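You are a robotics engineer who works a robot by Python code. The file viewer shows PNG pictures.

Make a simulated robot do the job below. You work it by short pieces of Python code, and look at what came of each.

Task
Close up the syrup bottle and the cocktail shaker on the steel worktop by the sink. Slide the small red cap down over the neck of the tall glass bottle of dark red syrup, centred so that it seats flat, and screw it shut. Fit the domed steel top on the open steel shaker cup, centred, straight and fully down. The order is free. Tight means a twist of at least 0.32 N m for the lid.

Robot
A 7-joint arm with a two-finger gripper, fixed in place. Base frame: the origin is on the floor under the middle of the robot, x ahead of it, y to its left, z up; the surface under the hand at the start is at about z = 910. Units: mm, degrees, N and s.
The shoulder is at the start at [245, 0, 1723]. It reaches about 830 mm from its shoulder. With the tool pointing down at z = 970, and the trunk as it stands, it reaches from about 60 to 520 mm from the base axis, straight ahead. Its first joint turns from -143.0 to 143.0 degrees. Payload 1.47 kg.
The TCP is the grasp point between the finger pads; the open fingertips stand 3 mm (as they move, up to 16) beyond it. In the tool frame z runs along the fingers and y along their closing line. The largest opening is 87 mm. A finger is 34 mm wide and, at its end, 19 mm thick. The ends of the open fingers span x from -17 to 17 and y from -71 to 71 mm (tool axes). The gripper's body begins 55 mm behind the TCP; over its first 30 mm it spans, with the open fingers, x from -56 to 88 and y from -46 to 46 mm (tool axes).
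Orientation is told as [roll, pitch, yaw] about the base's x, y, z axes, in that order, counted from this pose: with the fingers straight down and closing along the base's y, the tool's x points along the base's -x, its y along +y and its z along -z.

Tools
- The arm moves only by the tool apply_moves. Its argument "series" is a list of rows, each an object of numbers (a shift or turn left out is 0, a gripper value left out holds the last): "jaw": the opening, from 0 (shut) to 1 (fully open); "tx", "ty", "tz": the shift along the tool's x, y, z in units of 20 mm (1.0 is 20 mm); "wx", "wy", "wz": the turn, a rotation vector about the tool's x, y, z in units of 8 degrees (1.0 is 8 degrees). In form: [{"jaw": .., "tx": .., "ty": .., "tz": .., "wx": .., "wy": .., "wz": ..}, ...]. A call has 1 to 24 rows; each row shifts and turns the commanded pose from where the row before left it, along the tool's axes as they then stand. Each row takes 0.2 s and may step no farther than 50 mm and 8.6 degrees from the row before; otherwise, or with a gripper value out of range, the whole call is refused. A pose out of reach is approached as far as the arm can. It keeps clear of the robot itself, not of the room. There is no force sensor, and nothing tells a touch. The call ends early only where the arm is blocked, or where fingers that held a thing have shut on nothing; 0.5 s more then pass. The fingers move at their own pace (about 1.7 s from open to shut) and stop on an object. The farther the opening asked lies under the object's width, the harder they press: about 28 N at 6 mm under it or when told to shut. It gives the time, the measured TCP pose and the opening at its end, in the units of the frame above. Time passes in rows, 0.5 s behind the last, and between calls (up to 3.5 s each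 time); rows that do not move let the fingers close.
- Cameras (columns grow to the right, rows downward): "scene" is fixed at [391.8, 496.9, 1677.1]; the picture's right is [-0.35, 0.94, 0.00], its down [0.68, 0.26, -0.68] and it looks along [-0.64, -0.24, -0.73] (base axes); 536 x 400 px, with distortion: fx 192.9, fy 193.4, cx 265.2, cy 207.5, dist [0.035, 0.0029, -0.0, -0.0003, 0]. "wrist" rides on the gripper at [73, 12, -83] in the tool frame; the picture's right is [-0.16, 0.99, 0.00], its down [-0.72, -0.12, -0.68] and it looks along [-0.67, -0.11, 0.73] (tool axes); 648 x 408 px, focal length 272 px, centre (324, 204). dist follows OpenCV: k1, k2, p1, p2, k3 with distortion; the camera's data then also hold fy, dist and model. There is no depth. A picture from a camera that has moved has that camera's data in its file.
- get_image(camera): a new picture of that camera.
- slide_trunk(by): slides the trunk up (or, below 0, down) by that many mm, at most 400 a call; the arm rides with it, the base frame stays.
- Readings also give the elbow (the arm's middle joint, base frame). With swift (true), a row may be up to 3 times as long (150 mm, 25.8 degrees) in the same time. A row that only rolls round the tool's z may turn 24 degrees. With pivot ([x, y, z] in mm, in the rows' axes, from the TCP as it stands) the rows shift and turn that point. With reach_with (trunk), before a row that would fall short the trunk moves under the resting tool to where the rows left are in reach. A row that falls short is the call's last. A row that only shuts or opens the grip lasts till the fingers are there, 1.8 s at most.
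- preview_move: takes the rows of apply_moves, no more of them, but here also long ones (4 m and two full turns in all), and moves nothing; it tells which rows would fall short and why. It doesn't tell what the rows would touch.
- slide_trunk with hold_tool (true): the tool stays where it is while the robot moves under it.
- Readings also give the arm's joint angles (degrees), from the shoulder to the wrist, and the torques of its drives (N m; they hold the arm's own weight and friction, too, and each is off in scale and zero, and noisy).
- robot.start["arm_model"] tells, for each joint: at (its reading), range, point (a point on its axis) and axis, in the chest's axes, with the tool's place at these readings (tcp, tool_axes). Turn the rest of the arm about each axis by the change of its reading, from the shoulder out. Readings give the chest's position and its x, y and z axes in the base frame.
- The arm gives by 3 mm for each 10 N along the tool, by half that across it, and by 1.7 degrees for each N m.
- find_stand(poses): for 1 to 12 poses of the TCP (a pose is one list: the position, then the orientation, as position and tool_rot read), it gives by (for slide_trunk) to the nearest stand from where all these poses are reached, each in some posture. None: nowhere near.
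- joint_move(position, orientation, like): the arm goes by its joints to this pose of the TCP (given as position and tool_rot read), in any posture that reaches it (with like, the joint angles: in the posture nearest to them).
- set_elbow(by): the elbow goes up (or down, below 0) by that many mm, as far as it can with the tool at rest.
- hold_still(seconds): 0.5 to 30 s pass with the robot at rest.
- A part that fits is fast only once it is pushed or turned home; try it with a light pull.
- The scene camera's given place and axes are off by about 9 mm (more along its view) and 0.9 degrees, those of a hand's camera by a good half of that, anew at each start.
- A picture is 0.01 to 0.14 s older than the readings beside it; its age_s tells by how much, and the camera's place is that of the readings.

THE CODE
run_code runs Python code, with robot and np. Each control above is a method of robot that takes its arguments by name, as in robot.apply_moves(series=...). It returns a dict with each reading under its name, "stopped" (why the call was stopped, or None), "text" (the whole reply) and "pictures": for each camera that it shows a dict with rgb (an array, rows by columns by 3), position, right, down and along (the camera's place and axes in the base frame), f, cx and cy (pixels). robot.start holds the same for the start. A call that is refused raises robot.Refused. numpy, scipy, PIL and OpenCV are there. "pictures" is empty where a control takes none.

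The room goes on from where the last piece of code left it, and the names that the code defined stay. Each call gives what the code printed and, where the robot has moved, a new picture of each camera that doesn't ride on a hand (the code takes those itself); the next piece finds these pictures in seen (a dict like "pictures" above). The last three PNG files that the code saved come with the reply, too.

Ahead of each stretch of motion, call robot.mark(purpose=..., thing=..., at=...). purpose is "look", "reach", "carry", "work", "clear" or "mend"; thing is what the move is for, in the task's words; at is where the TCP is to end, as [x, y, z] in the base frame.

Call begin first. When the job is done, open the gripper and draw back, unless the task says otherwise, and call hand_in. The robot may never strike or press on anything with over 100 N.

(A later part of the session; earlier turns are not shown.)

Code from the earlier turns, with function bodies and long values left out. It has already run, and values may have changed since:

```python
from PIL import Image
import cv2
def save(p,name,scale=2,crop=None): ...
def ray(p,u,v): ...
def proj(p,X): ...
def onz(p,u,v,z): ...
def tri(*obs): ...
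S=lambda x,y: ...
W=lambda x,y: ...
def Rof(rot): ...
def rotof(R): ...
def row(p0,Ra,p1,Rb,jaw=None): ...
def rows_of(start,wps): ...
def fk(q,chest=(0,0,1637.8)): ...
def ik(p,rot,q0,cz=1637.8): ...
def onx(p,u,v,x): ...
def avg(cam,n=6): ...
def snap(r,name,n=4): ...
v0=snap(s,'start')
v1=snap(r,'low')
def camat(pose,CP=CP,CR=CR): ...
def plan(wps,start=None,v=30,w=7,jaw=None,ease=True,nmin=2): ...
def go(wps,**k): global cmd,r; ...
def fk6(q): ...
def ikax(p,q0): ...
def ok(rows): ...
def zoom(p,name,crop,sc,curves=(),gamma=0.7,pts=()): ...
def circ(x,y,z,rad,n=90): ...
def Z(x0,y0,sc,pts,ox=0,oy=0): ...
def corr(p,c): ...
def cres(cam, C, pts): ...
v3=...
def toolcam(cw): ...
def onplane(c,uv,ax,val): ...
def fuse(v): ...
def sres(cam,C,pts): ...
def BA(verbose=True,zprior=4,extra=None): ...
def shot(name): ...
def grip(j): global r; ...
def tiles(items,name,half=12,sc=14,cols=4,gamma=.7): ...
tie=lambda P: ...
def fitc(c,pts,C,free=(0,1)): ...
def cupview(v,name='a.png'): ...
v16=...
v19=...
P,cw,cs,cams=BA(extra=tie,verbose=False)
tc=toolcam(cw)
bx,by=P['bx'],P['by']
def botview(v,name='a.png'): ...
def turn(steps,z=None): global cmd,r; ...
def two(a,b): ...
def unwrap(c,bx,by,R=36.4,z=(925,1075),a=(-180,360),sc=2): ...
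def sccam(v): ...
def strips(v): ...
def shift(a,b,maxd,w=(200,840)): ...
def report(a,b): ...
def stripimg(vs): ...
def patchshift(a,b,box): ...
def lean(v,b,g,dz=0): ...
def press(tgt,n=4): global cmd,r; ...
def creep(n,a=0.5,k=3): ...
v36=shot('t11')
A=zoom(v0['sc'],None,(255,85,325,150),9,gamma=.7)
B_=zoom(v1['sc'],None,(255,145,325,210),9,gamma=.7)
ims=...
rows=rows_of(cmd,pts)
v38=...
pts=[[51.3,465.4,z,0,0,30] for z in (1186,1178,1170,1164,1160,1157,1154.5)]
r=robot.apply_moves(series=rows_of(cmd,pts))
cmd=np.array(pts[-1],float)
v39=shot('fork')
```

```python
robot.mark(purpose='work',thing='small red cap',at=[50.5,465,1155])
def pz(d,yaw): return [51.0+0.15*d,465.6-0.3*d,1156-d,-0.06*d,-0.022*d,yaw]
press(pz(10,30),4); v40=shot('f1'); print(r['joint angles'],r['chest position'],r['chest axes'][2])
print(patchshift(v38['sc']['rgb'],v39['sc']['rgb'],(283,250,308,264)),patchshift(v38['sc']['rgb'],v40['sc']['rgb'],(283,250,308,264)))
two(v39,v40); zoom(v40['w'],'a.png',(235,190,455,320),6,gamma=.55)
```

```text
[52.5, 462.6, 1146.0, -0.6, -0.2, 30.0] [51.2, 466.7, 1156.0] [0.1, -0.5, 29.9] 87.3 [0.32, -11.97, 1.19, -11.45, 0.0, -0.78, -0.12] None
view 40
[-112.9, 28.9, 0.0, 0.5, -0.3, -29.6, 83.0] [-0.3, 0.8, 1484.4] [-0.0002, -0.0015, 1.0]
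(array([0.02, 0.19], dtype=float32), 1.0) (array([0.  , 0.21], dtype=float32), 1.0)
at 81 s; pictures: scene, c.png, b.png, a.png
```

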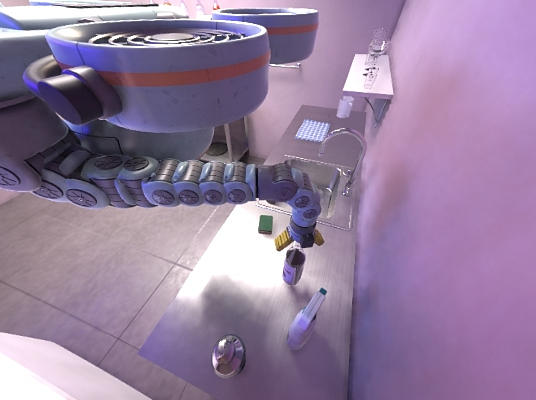

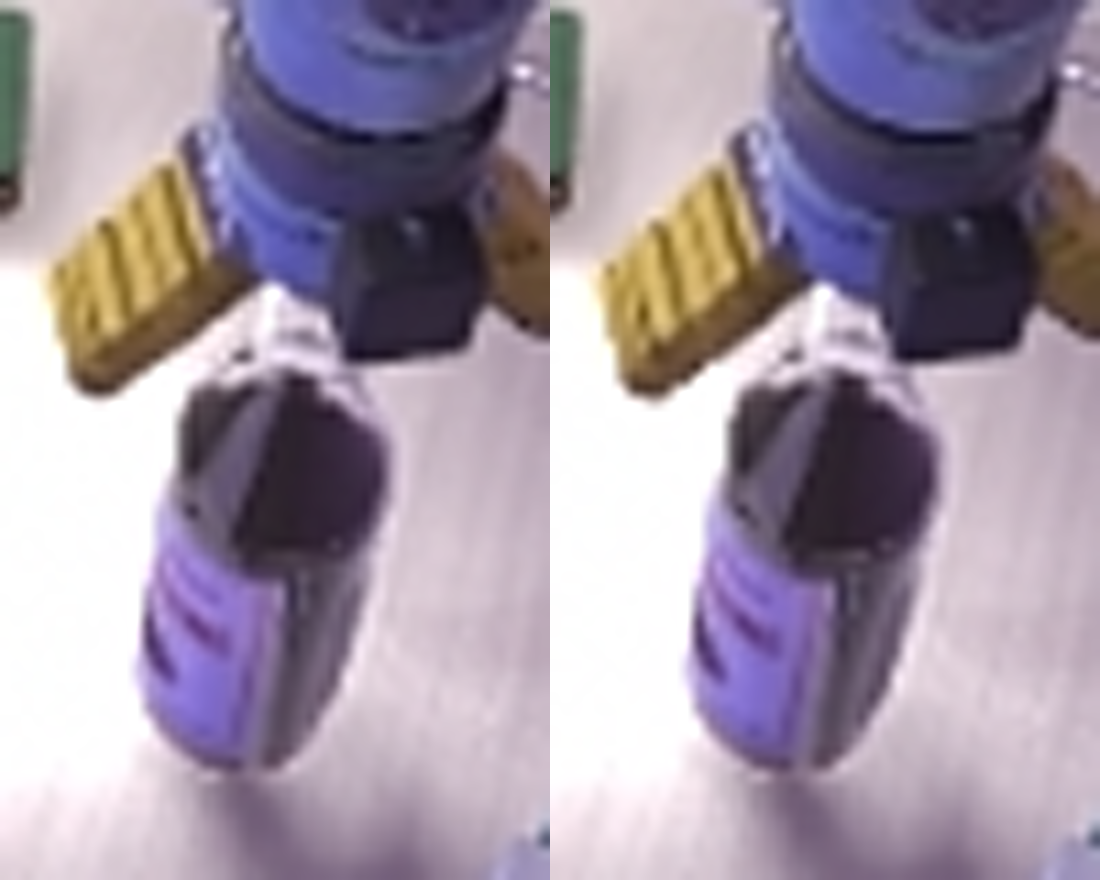

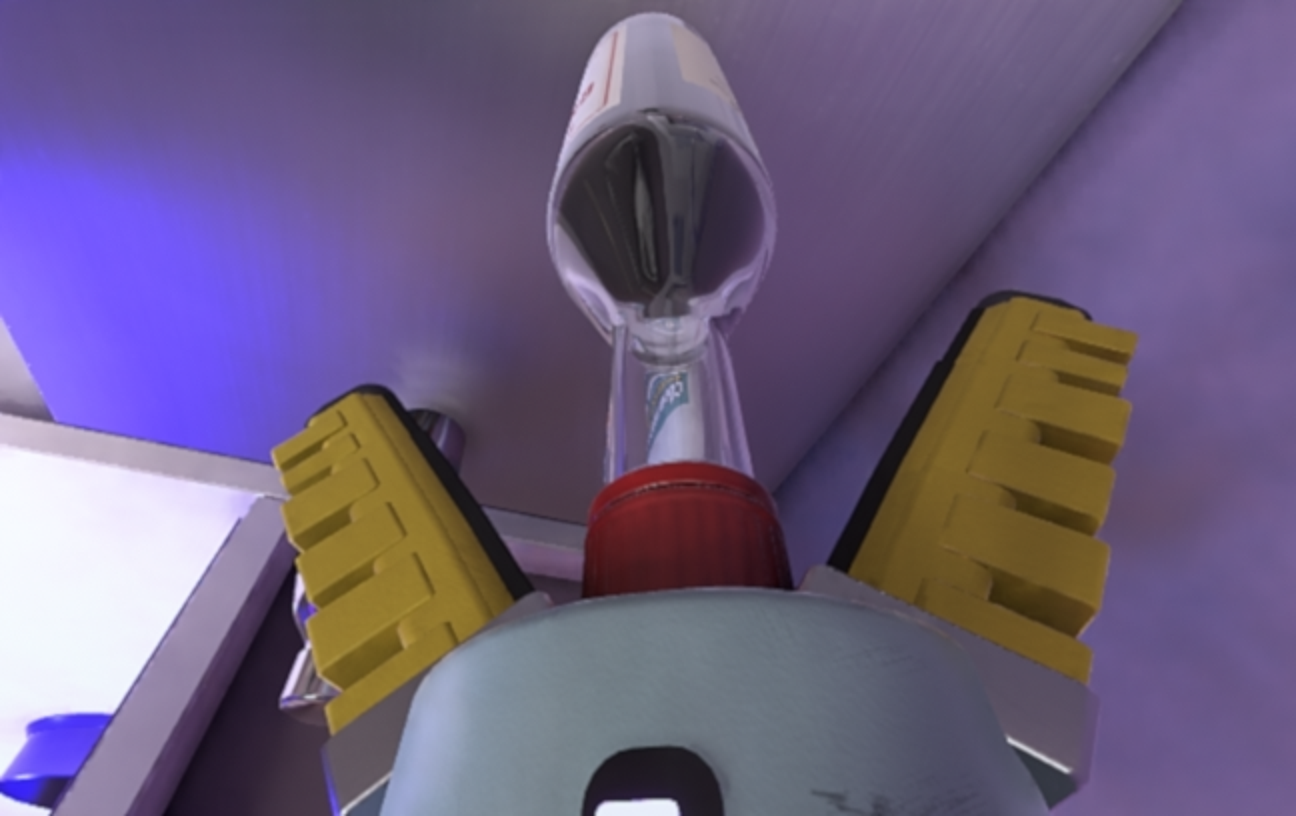

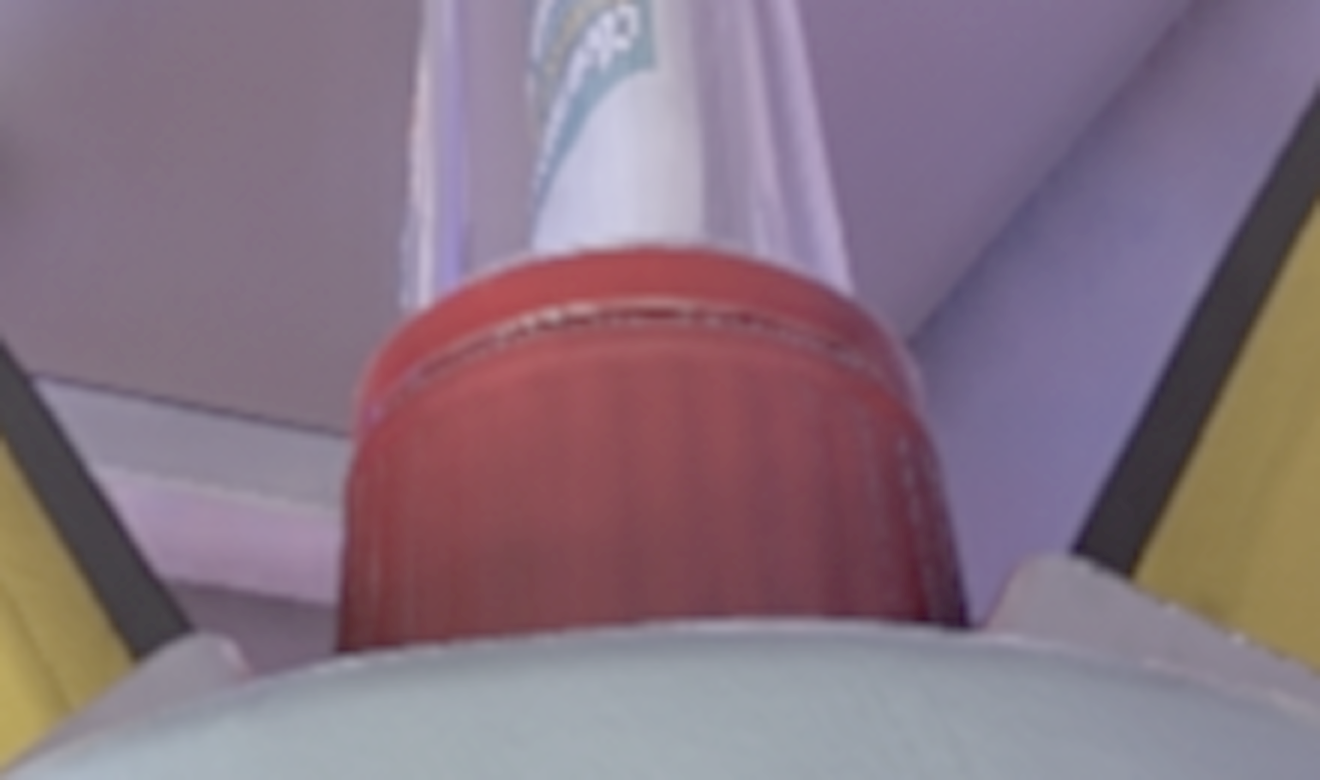

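```python
def strips(v):
    c=dict(tc,rgb=v['w']['rgb']); out=[]; dz=v['pos'][2]-1208
    for R,zs in ((36.4,np.arange(165,260,2.)+dz),(15.7,np.arange(5,14,.25)+dz)):
        A=np.radians(np.arange(-60,70,.125)); AA,ZZ=np.meshgrid(A,zs)
        X=np.stack([R*np.cos(AA),R*np.sin(AA),ZZ],-1); uv=(proj(c,X.reshape(-1,3))-.5).reshape(*AA.shape,2).astype(np.float32)
        out.append(cv2.remap(c['rgb'].astype(np.float32),uv[...,0],uv[...,1],cv2.INTER_CUBIC))
    return out
def pz(d,yaw): return [51.0+0.15*d,465.6-0.3*d,1156-d,-0.06*d,-0.2,yaw]
robot.mark(purpose='work',thing='small red cap',at=[50.5,465,1155])
press(pz(20,30),4); v41=shot('f2')
if not r['stopped'] and r['joint torques'][1]>-52:
    for i in range(4):
        press(cmd-[0,0,0,0,0,1.5],3)
        if r['stopped']: break
v42=shot('f3'); report(v41,v42); print(r['joint angles'],r['chest position'],r['chest axes'][2])
print(patchshift(v39['sc']['rgb'],v42['sc']['rgb'],(283,250,308,264)))
two(v41,v42); zoom(v42['w'],'a.png',(235,190,455,320),6,gamma=.55); stripimg([v40,v41,v42])
```

```text
[54.0, 459.6, 1136.0, -1.2, -0.2, 30.0] [51.3, 465.6, 1156.7] [0.6, -0.5, 29.8] 87.0 [-0.32, 6.24, -0.45, -0.57, 0.45, -0.23, -0.08] stopped in row 4: the arm was blocked; the commanded pose is now the measured one
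view 41
view 42
label shift vs hand (0.0, 1.0) rib shift vs hand (0.0, 1.0)
[-112.6, 27.5, -0.2, 3.2, -0.3, -31.5, 83.0] [0.9, 0.6, 1479.0] [-0.0002, -0.0001, 1.0]
(array([-0.03,  0.16], dtype=float32), 1.0)
at 82 s; pictures: scene, c.png, a.png, b.png
```

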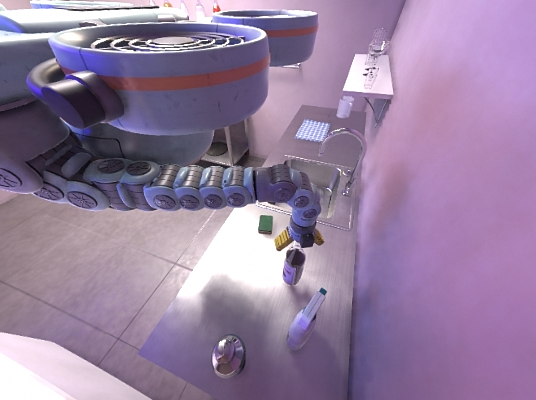

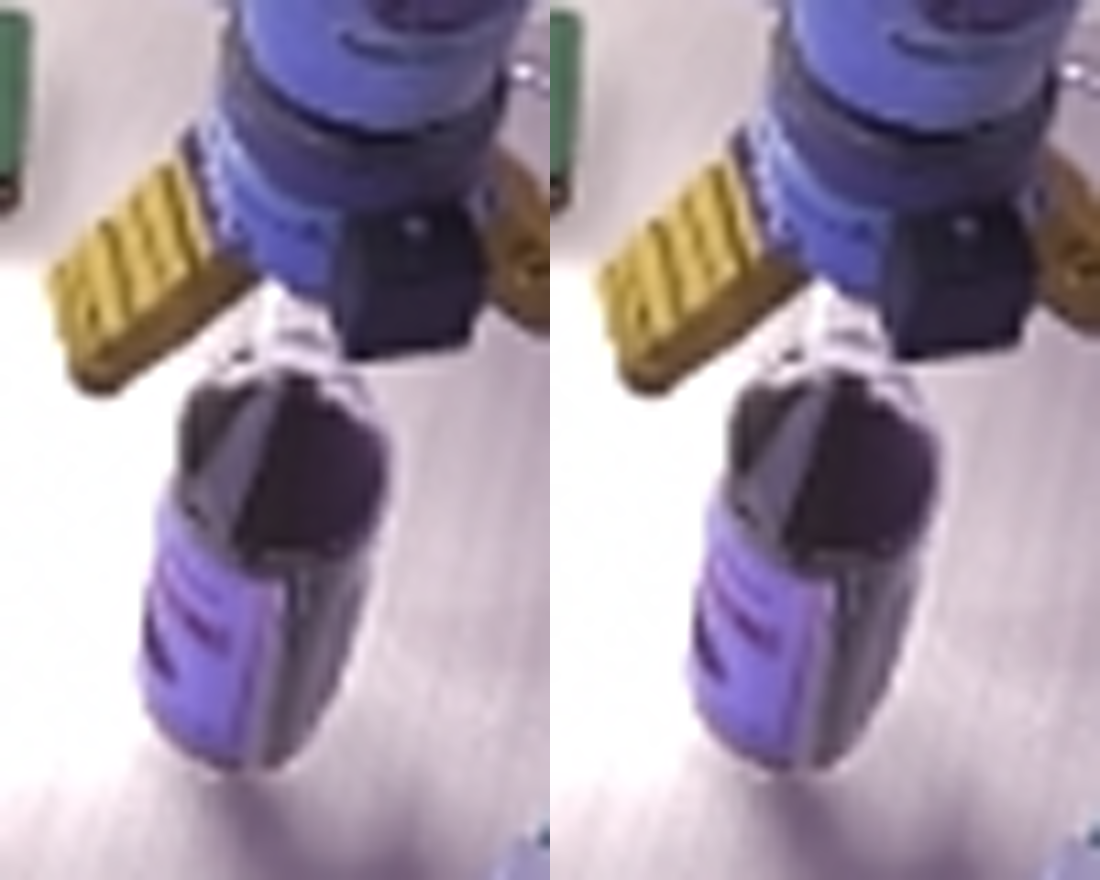

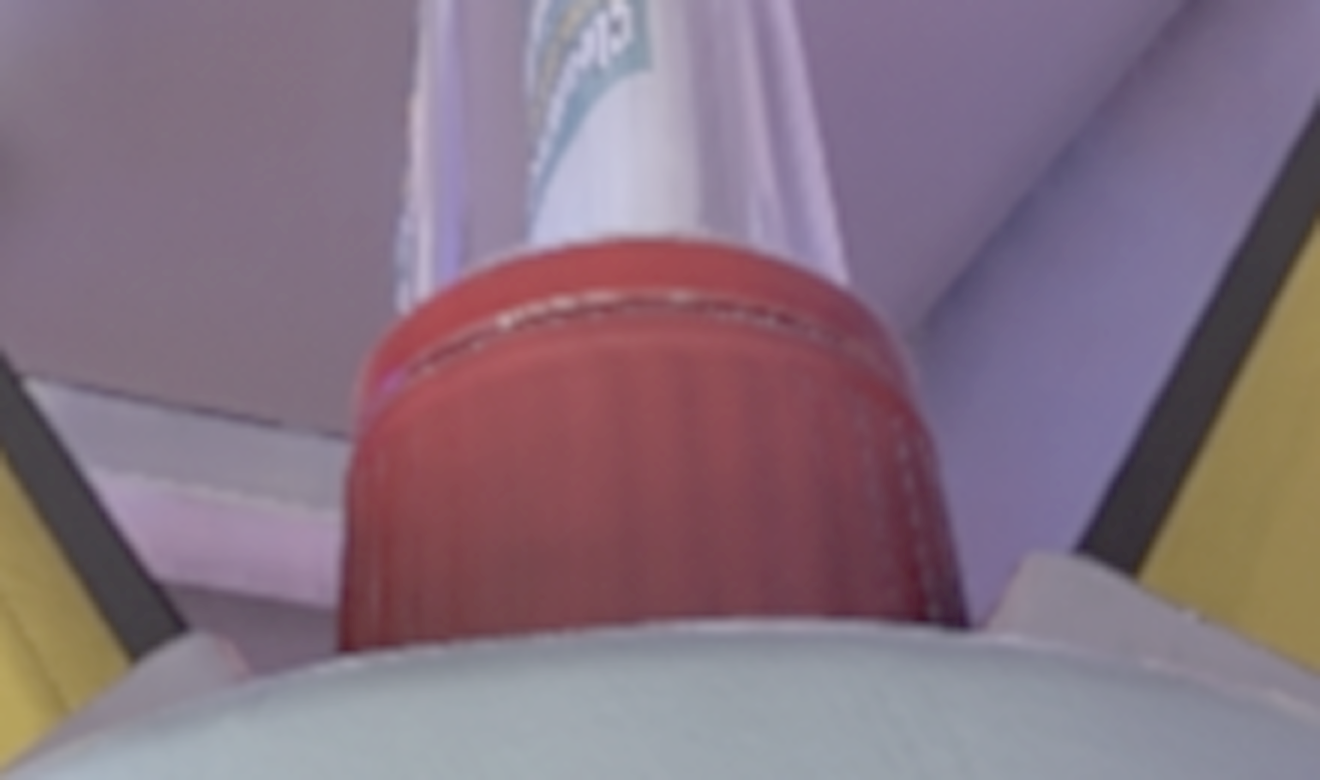

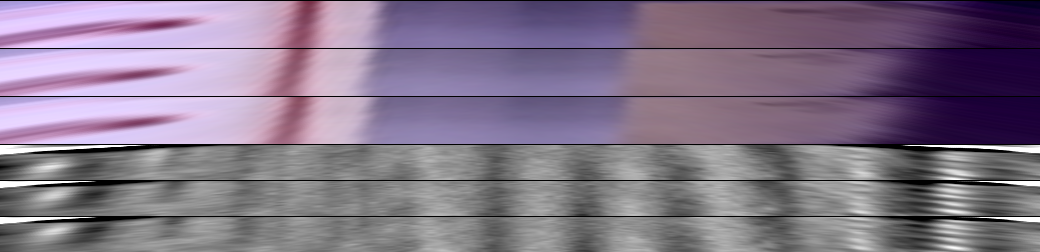

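```python
cmd=np.array([51.3,465.6,1155.3,0.6,-0.5,29.8])
def pz(d,yaw): return [51.3+0.12*d,465.6-0.27*d,1156-d,0.3-0.06*d,-0.3,yaw]
robot.mark(purpose='work',thing='small red cap',at=[50.5,465,1155])
press(pz(14.5,29.8),7)
if not r['stopped']:
    press(pz(17.2,29.0),4)
    v43=shot('f4')
    for i in range(3):
        if r['stopped']: break
        press(cmd-[0,0,0,0,0,1.5],3)
    v44=shot('f5'); report(v43,v44); print(r['joint angles'],r['chest position'],r['chest axes'][2])
    print(patchshift(v39['sc']['rgb'],v44['sc']['rgb'],(283,250,308,264)))
    two(v43,v44); zoom(v44['w'],'a.png',(235,190,455,320),6,gamma=.55); stripimg([v42,v43,v44])
```

```text
[53.0, 461.7, 1141.5, -0.6, -0.3, 29.8] [50.1, 465.1, 1155.0] [0.4, -0.3, 29.8] 87.2 [-0.36, -34.84, 0.81, -17.93, 0.25, -4.67, -0.1] None
[53.4, 461.0, 1138.8, -0.7, -0.3, 29.0] [50.2, 464.8, 1154.9] [0.3, -0.3, 29.7] 87.2 [-0.28, -35.99, 0.69, -24.48, 0.28, -4.34, 0.05] None
view 43
[53.4, 461.0, 1138.8, -0.7, -0.3, 27.5] [51.2, 463.9, 1156.2] [-0.1, -0.3, 29.6] 87.8 [-0.02, 3.9, 0.29, -3.0, 0.32, -1.3, 0.01] stopped in row 2: the arm was blocked; the commanded pose is now the measured one
view 44
label shift vs hand (4.25, 0.97) rib shift vs hand (0.75, 0.9)
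[-114.5, 29.7, 1.1, -0.6, -0.2, -28.9, 82.7] [-0.3, 0.3, 1482.7] [-0.0001, -0.0009, 1.0]
(array([-0.2 ,  0.02], dtype=float32), 1.0)
at 86 s; pictures: scene, c.png, a.png, b.png
```

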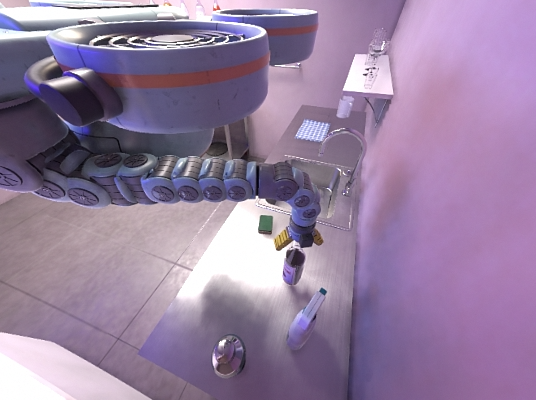

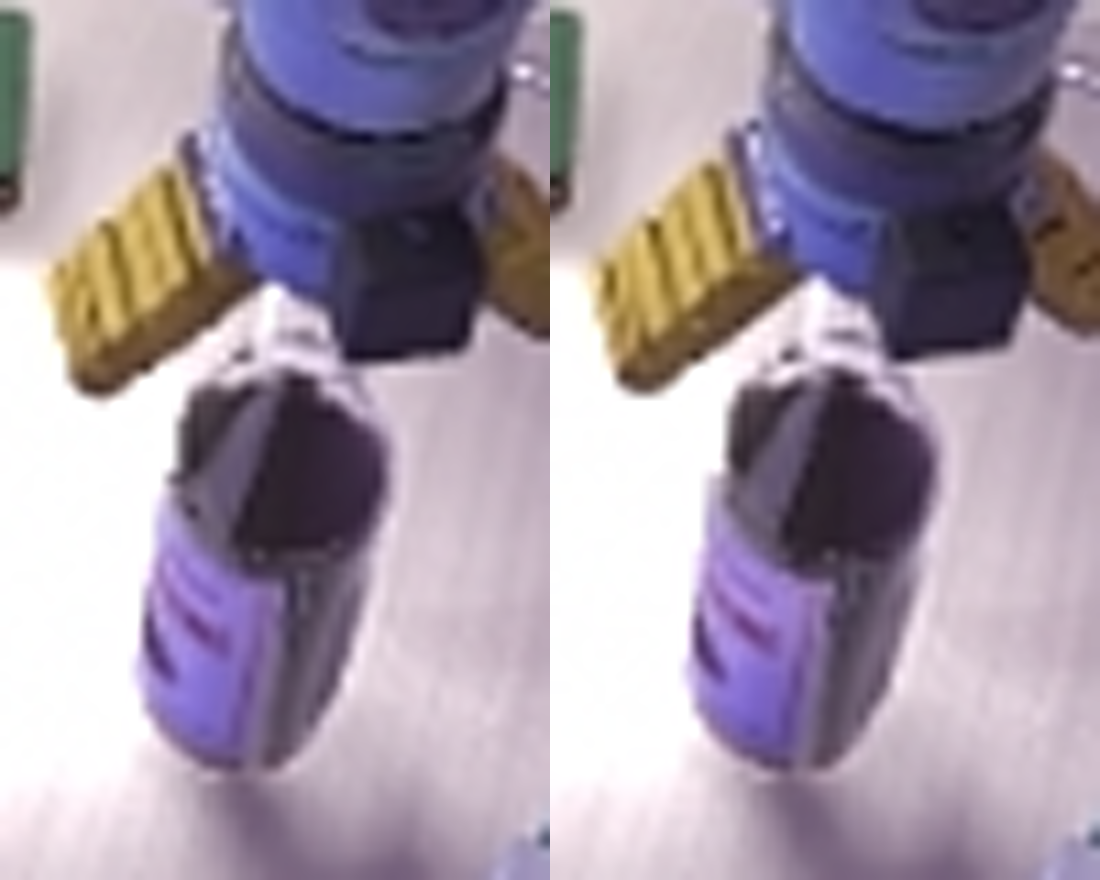

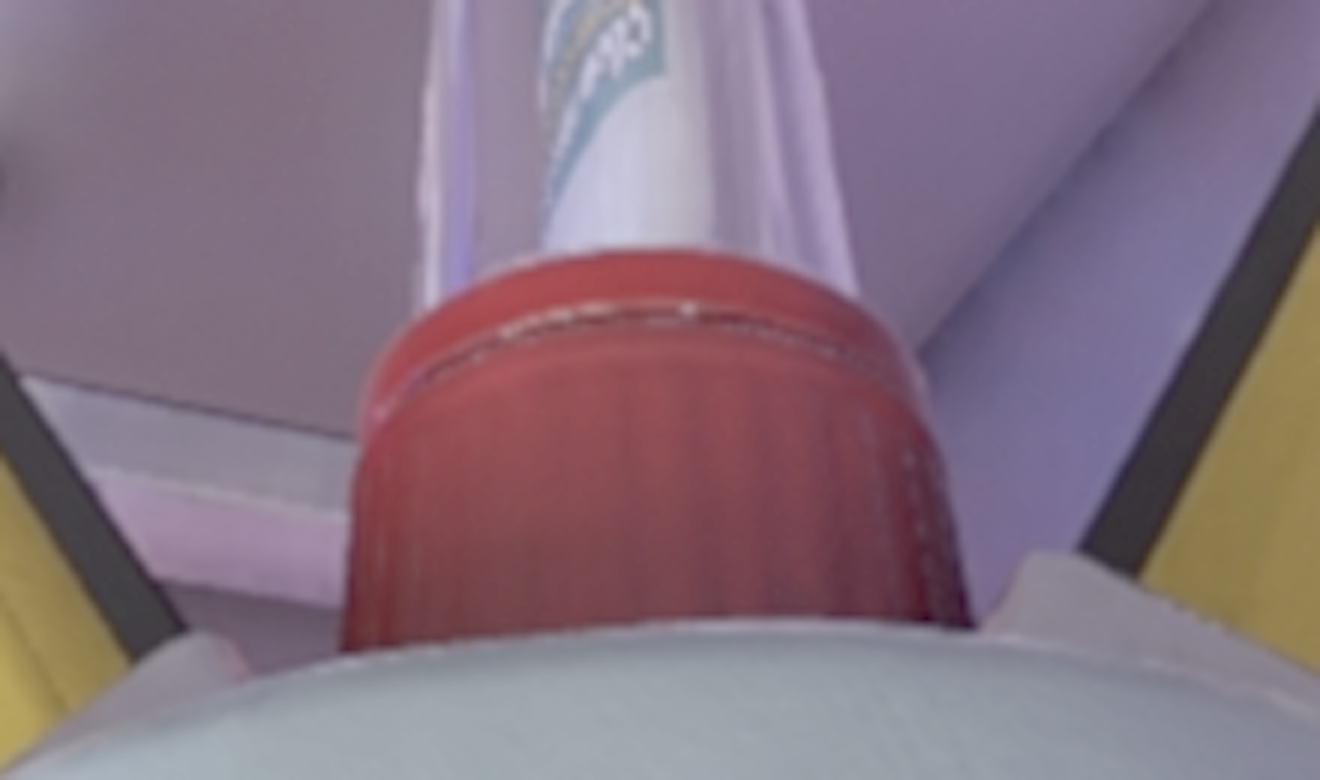

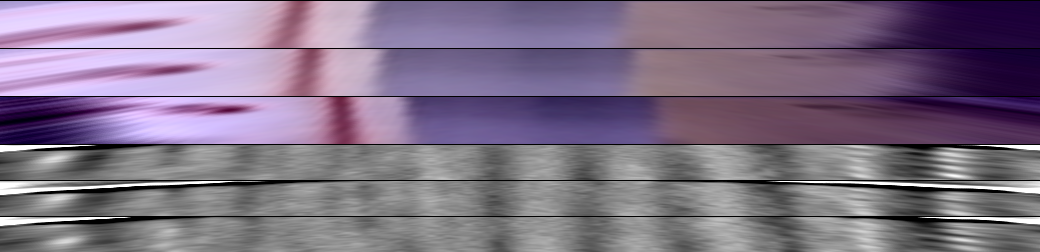

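```python
cmd=np.array([51.2,463.9,1155.3,-0.1,-0.3,29.6])
def pz(d,yaw): return [50.9+0.10*d,464.8-0.23*d,1156-d,0.1-0.05*d,-0.3,yaw]
def seq(pts):
    global r,cmd
    r=robot.apply_moves(series=rows_of(cmd,pts)); cmd=np.array(pts[-1],float)
    print(cmd.round(1).tolist(),r['position'],r['tool_rot'],r['width'],r['joint torques'],r['joint angles'][6],r['stopped'])
    if r['stopped']: cmd=np.r_[r['position'],r['tool_rot']]
robot.mark(purpose='work',thing='small red cap',at=[50.5,465,1155])
seq([pz(d,y) for d,y in ((3,29.6),(6,29.4),(9,29),(11.5,28.2),(13.5,27.2),(14.5,26.2),(15,25.2),(15,24.4),(15,23.8))])
v45=shot('f6'); report(v44,v45); report(v43,v45); print(r['joint angles'],r['chest position'],r['chest axes'][2])
print(patchshift(v39['sc']['rgb'],v45['sc']['rgb'],(283,250,308,264)))
two(v43,v45); zoom(v45['w'],'a.png',(235,190,455,320),6,gamma=.55); stripimg([v43,v44,v45])
```

```text
[52.4, 461.4, 1141.0, -0.6, -0.3, 23.8] [48.9, 464.4, 1157.3] [0.3, -0.4, 24.6] 87.8 [0.61, -37.21, 1.77, -26.29, 0.16, -4.76, 0.15] 88.8 None
view 45
label shift vs hand (-6.75, 0.93) rib shift vs hand (-0.75, 0.91)
label shift vs hand (-2.5, 0.98) rib shift vs hand (0.0, 0.85)
[-112.1, 27.6, -0.7, 2.6, -0.5, -31.0, 88.8] [0.4, 2.1, 1483.3] [-0.0001, -0.0035, 1.0]
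(array([ 0.07, -0.19], dtype=float32), 1.0)
at 89 s; pictures: scene, c.png, a.png, b.png
```

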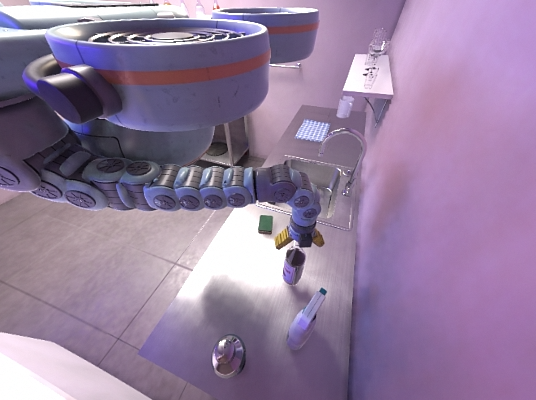

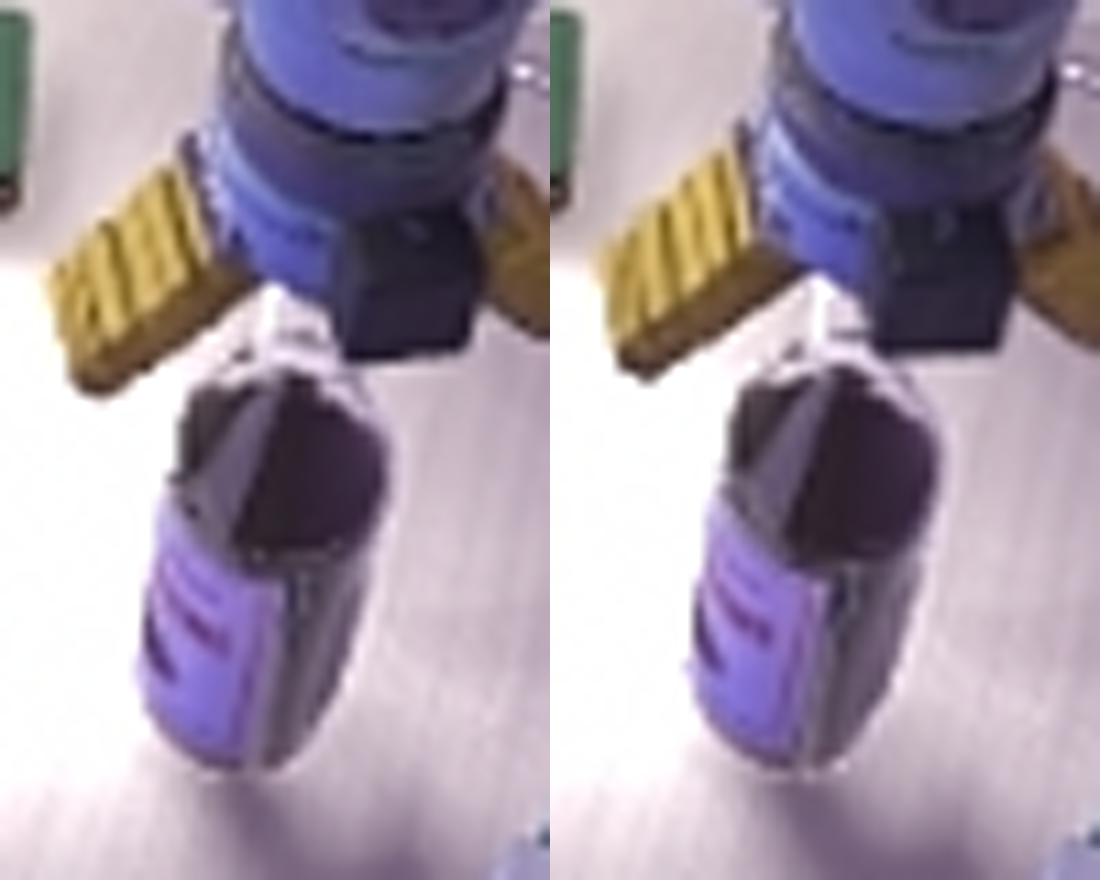

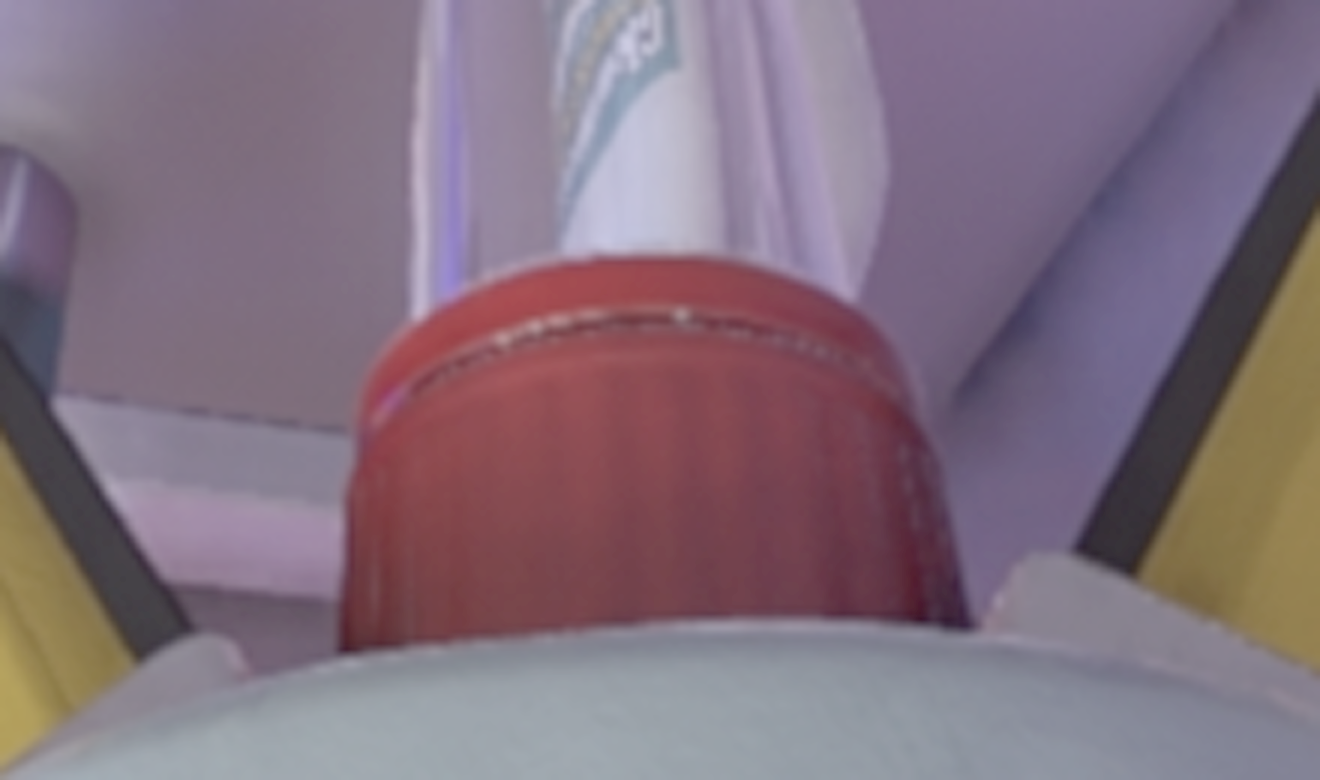

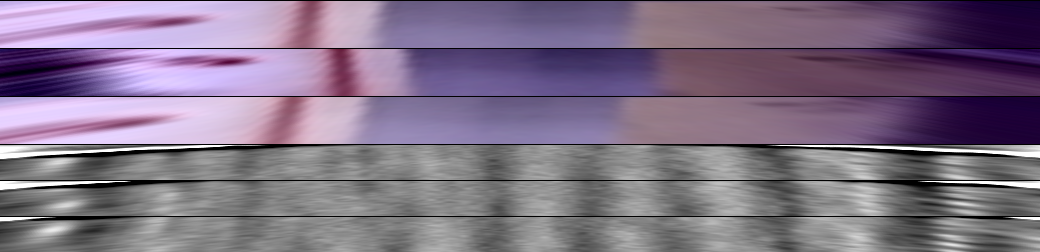

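```python
robot.mark(purpose='work',thing='small red cap',at=[50.5,465,1155])
prev=v45
for i in range(4):
    p=cmd.copy(); pts=[]
    for a in (1.3,1.0,0.6):
        p=p+[-0.05,0.12,-0.1,0,0,-a]; pts.append(list(p))
    seq(pts); v=shot('g%d'%i); report(prev,v); print('   scene',patchshift(v39['sc']['rgb'],v['sc']['rgb'],(283,250,308,264))[0],r['chest axes'][2]); prev=v
    if r['stopped']: break
two(v45,v); zoom(v['w'],'a.png',(235,190,455,320),6,gamma=.55); stripimg([v43,v45,v])
```

```text
[52.3, 461.7, 1140.7, -0.6, -0.3, 20.9] [49.2, 464.7, 1157.3] [0.3, -0.4, 21.7] 87.8 [-0.05, -32.58, 2.01, -28.51, 0.16, -2.93, 0.3] 91.7 None
view 46
label shift vs hand (-0.625, 0.99) rib shift vs hand (0.0, 0.98)
   scene [ 0.11 -0.09] [-0.0003, -0.003, 1.0]
[52.1, 462.1, 1140.4, -0.6, -0.3, 18.0] [50.1, 464.7, 1155.8] [0.3, -0.1, 19.9] 87.8 [0.59, -38.65, 2.06, -25.72, -0.07, -4.4, 0.15] 93.0 None
view 47
label shift vs hand (1.25, 0.99) rib shift vs hand (-0.25, 0.95)
   scene [0.11 0.09] [-0.0002, -0.0035, 1.0]
[52.0, 462.4, 1140.1, -0.6, -0.3, 15.1] [50.9, 464.2, 1156.1] [0.2, -0.2, 17.0] 87.8 [-0.06, -31.07, 0.44, -27.07, 0.35, -2.54, 0.22] 95.9 None
view 48
label shift vs hand (1.0, 0.99) rib shift vs hand (0.25, 0.97)
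   scene [0.03 0.27] [-0.0004, -0.0026, 1.0]
[51.8, 462.8, 1139.8, -0.6, -0.3, 12.2] [50.1, 466.4, 1155.6] [0.5, -0.2, 14.2] 87.8 [0.84, -36.43, 1.11, -23.13, 0.22, -2.08, 0.2] 99.1 None
view 49
label shift vs hand (-4.0, 0.98) rib shift vs hand (-0.625, 0.96)
   scene [0.09 0.11] [-0.0005, -0.003, 1.0]
at 92 s; pictures: scene, c.png, a.png, b.png
```

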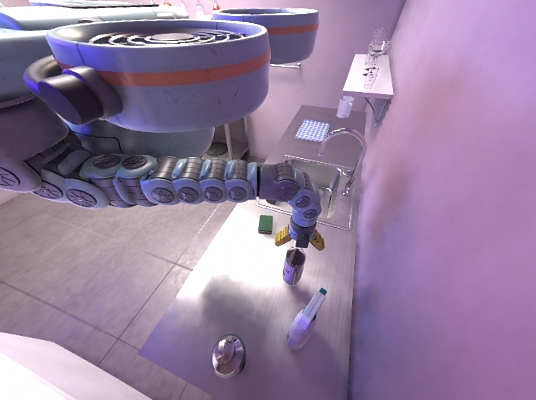

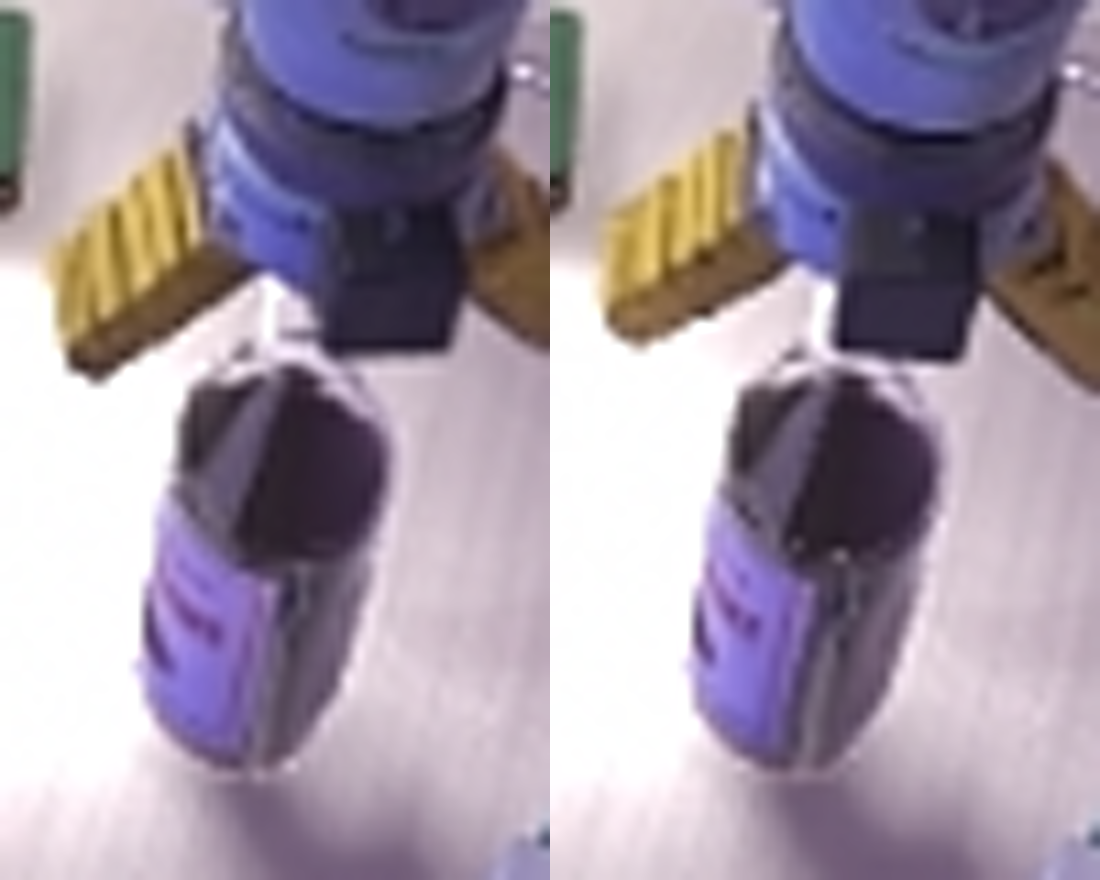

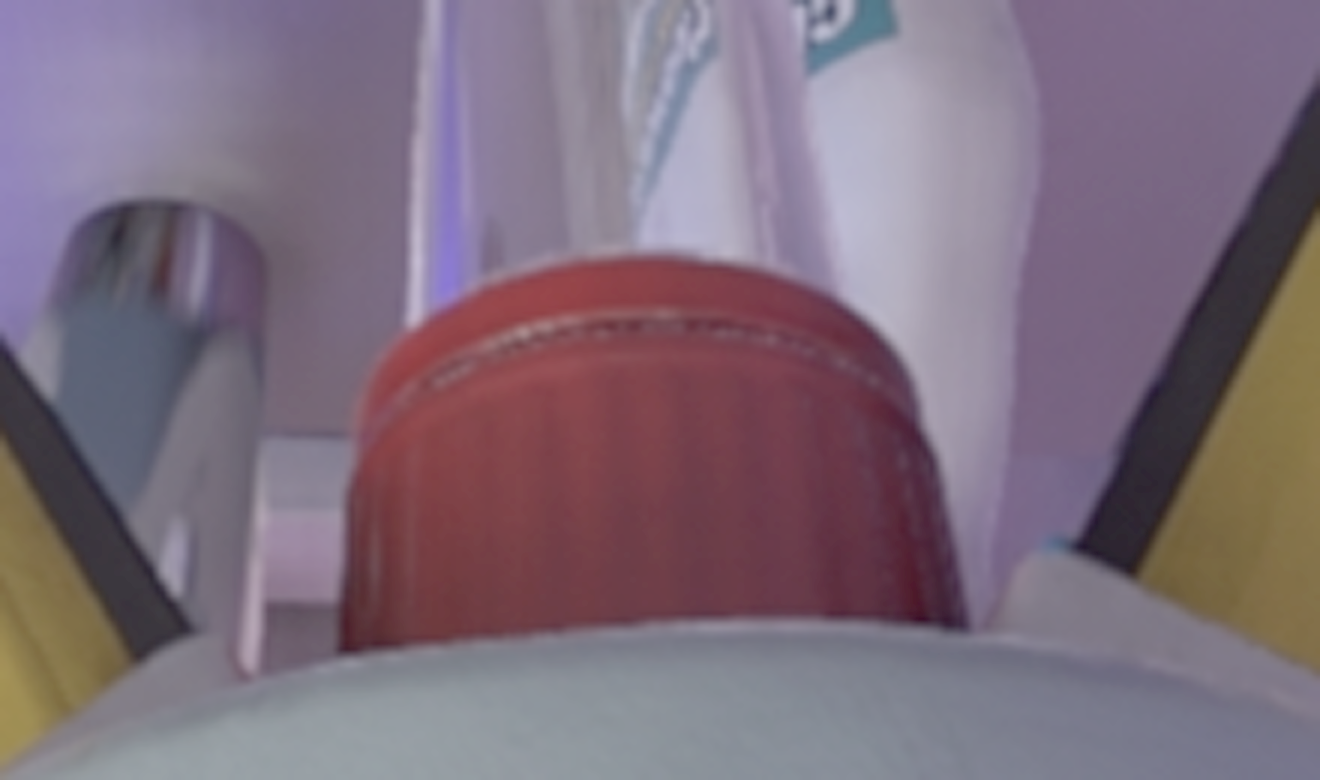

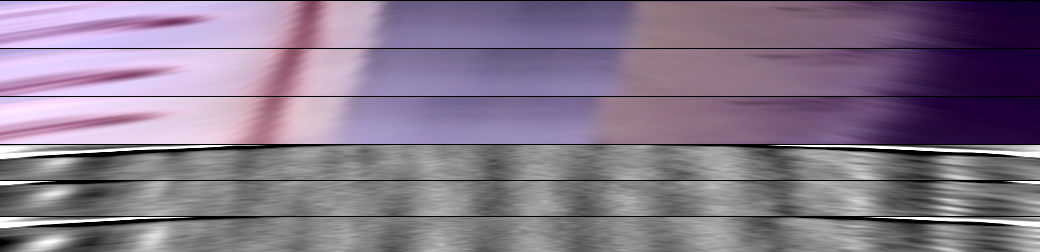

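```python
robot.mark(purpose='work',thing='small red cap',at=[50.5,465,1155])
p=cmd.copy(); pts=[]
for a,dz in ((1.4,1.0),(1.4,1.2),(1.4,1.2),(1.3,.8),(1.2,0),(1.0,0),(0.8,0)):
    p=p+[0.1*dz,-0.25*dz,-dz,-0.05*dz,0,-a]; pts.append(list(p))
seq(pts); v50=shot('g5'); report(v,v50); print(r['text'])
print('   scene',patchshift(v39['sc']['rgb'],v50['sc']['rgb'],(283,250,308,264))[0])
two(v,v50)
```

```text
[52.2, 461.7, 1135.6, -0.9, -0.3, 3.7] [50.0, 466.0, 1156.5] [0.4, 0.0, 11.1] 87.4 [-0.77, 1.11, 0.82, -1.16, 0.34, -2.13, -0.02] 101.6 stopped in row 4: the arm was blocked; the commanded pose is now the measured one
view 50
label shift vs hand (1.125, 0.99) rib shift vs hand (0.75, 0.95)
clock: 93.5
position: [50.0, 466.0, 1156.5]
tool_rot: [0.4, 0.0, 11.1]
width: 87.4
joint angles: [-113.3, 29.7, 0.3, -0.6, 0.0, -28.8, 101.6]
joint torques: [-0.77, 1.11, 0.82, -1.16, 0.34, -2.13, -0.02]
elbow: [108.2, 317.0, 1411.2]
joints allow a turn about the tool's z of: [10.0, -270.0]
trunk travel left (down, up): [-858.0, 382.0]
chest position: [0.3, -0.4, 1481.6]
chest axes: [[1.0, 0.0, 0.0], [0.0, 1.0, 0.0008], [0.0, -0.0008, 1.0]]
stopped in row 4: the arm was blocked; the commanded pose is now the measured one
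   scene [ 0.21 -0.14]
at 93 s; pictures: scene, a.png, c.png, b.png
```

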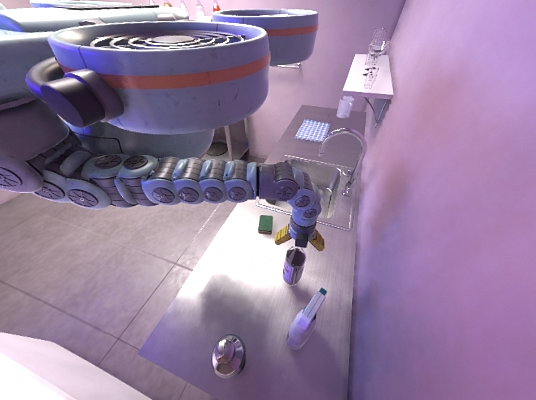

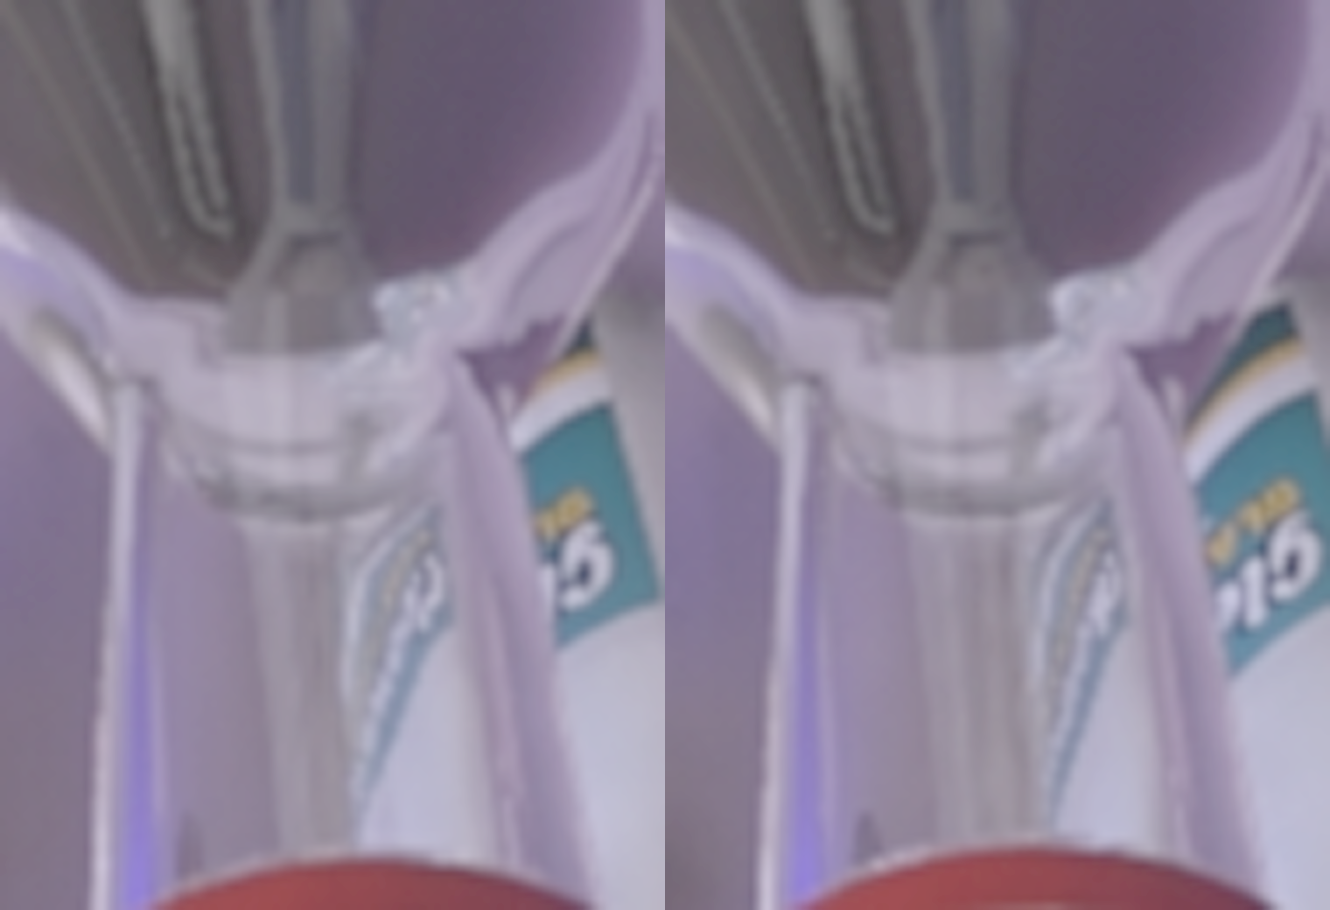

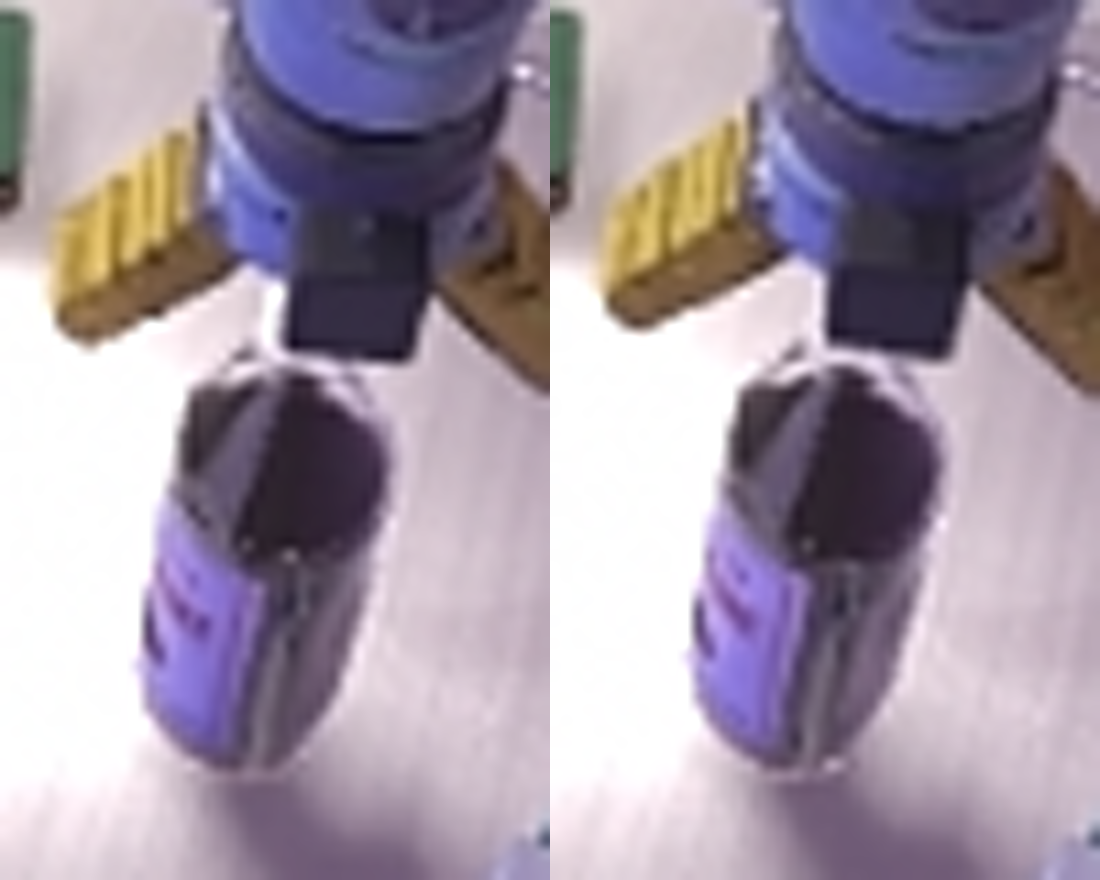

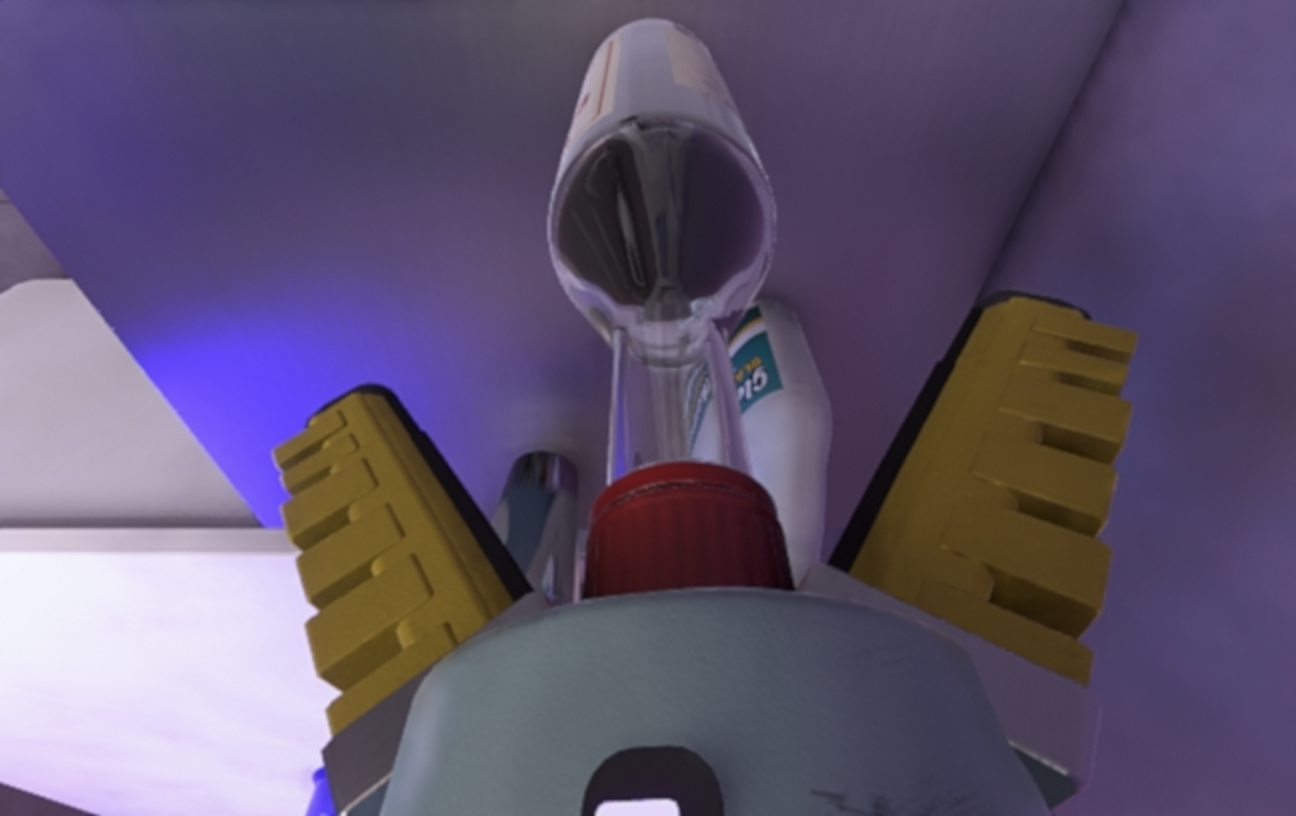

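```python
for a in (v39,v40,v42): 
    report(a,v50); print([patchshift(a['w']['rgb'],v50['w']['rgb'],b)[0].tolist() for b in ((270,85,282,135),(380,85,394,135),(312,6,345,13))])
ims=[zoom(x['w'],None,(270,0,392,75),5,gamma=.6) for x in (v39,v50)]+[zoom(x['w'],None,(282,225,404,300),5,gamma=.5) for x in (v39,v50)]
Image.fromarray(np.hstack([np.vstack(ims[:2]),np.vstack(ims[2:])])).save('a.png'); stripimg([v39,v42,v50])
print(robot.preview_move(series=rows_of(cmd,[[50,466,1180,0,0,11],[45,462,1230,0,0,8],[5,445,1262,0,0,0]]))['text'])
```

```text
label shift vs hand (-5.0, 0.95) rib shift vs hand (-0.375, 0.86)
[[-1.600000023841858, 4.739999771118164], [-0.25, 0.14000000059604645], [-1.590000033378601, 0.23000000417232513]]
label shift vs hand (-3.375, 0.95) rib shift vs hand (-0.25, 0.84)
[[-0.7200000286102295, 6.710000038146973], [-0.1599999964237213, 1.3600000143051147], [-1.5700000524520874, 3.390000104904175]]
label shift vs hand (-1.875, 0.95) rib shift vs hand (-0.25, 0.86)
[[-0.019999999552965164, 6.519999980926514], [1.0800000429153442, 1.2699999809265137], [-0.2199999988079071, 2.180000066757202]]
every row is in reach
at 93 s; pictures: scene, a.png, b.png
```

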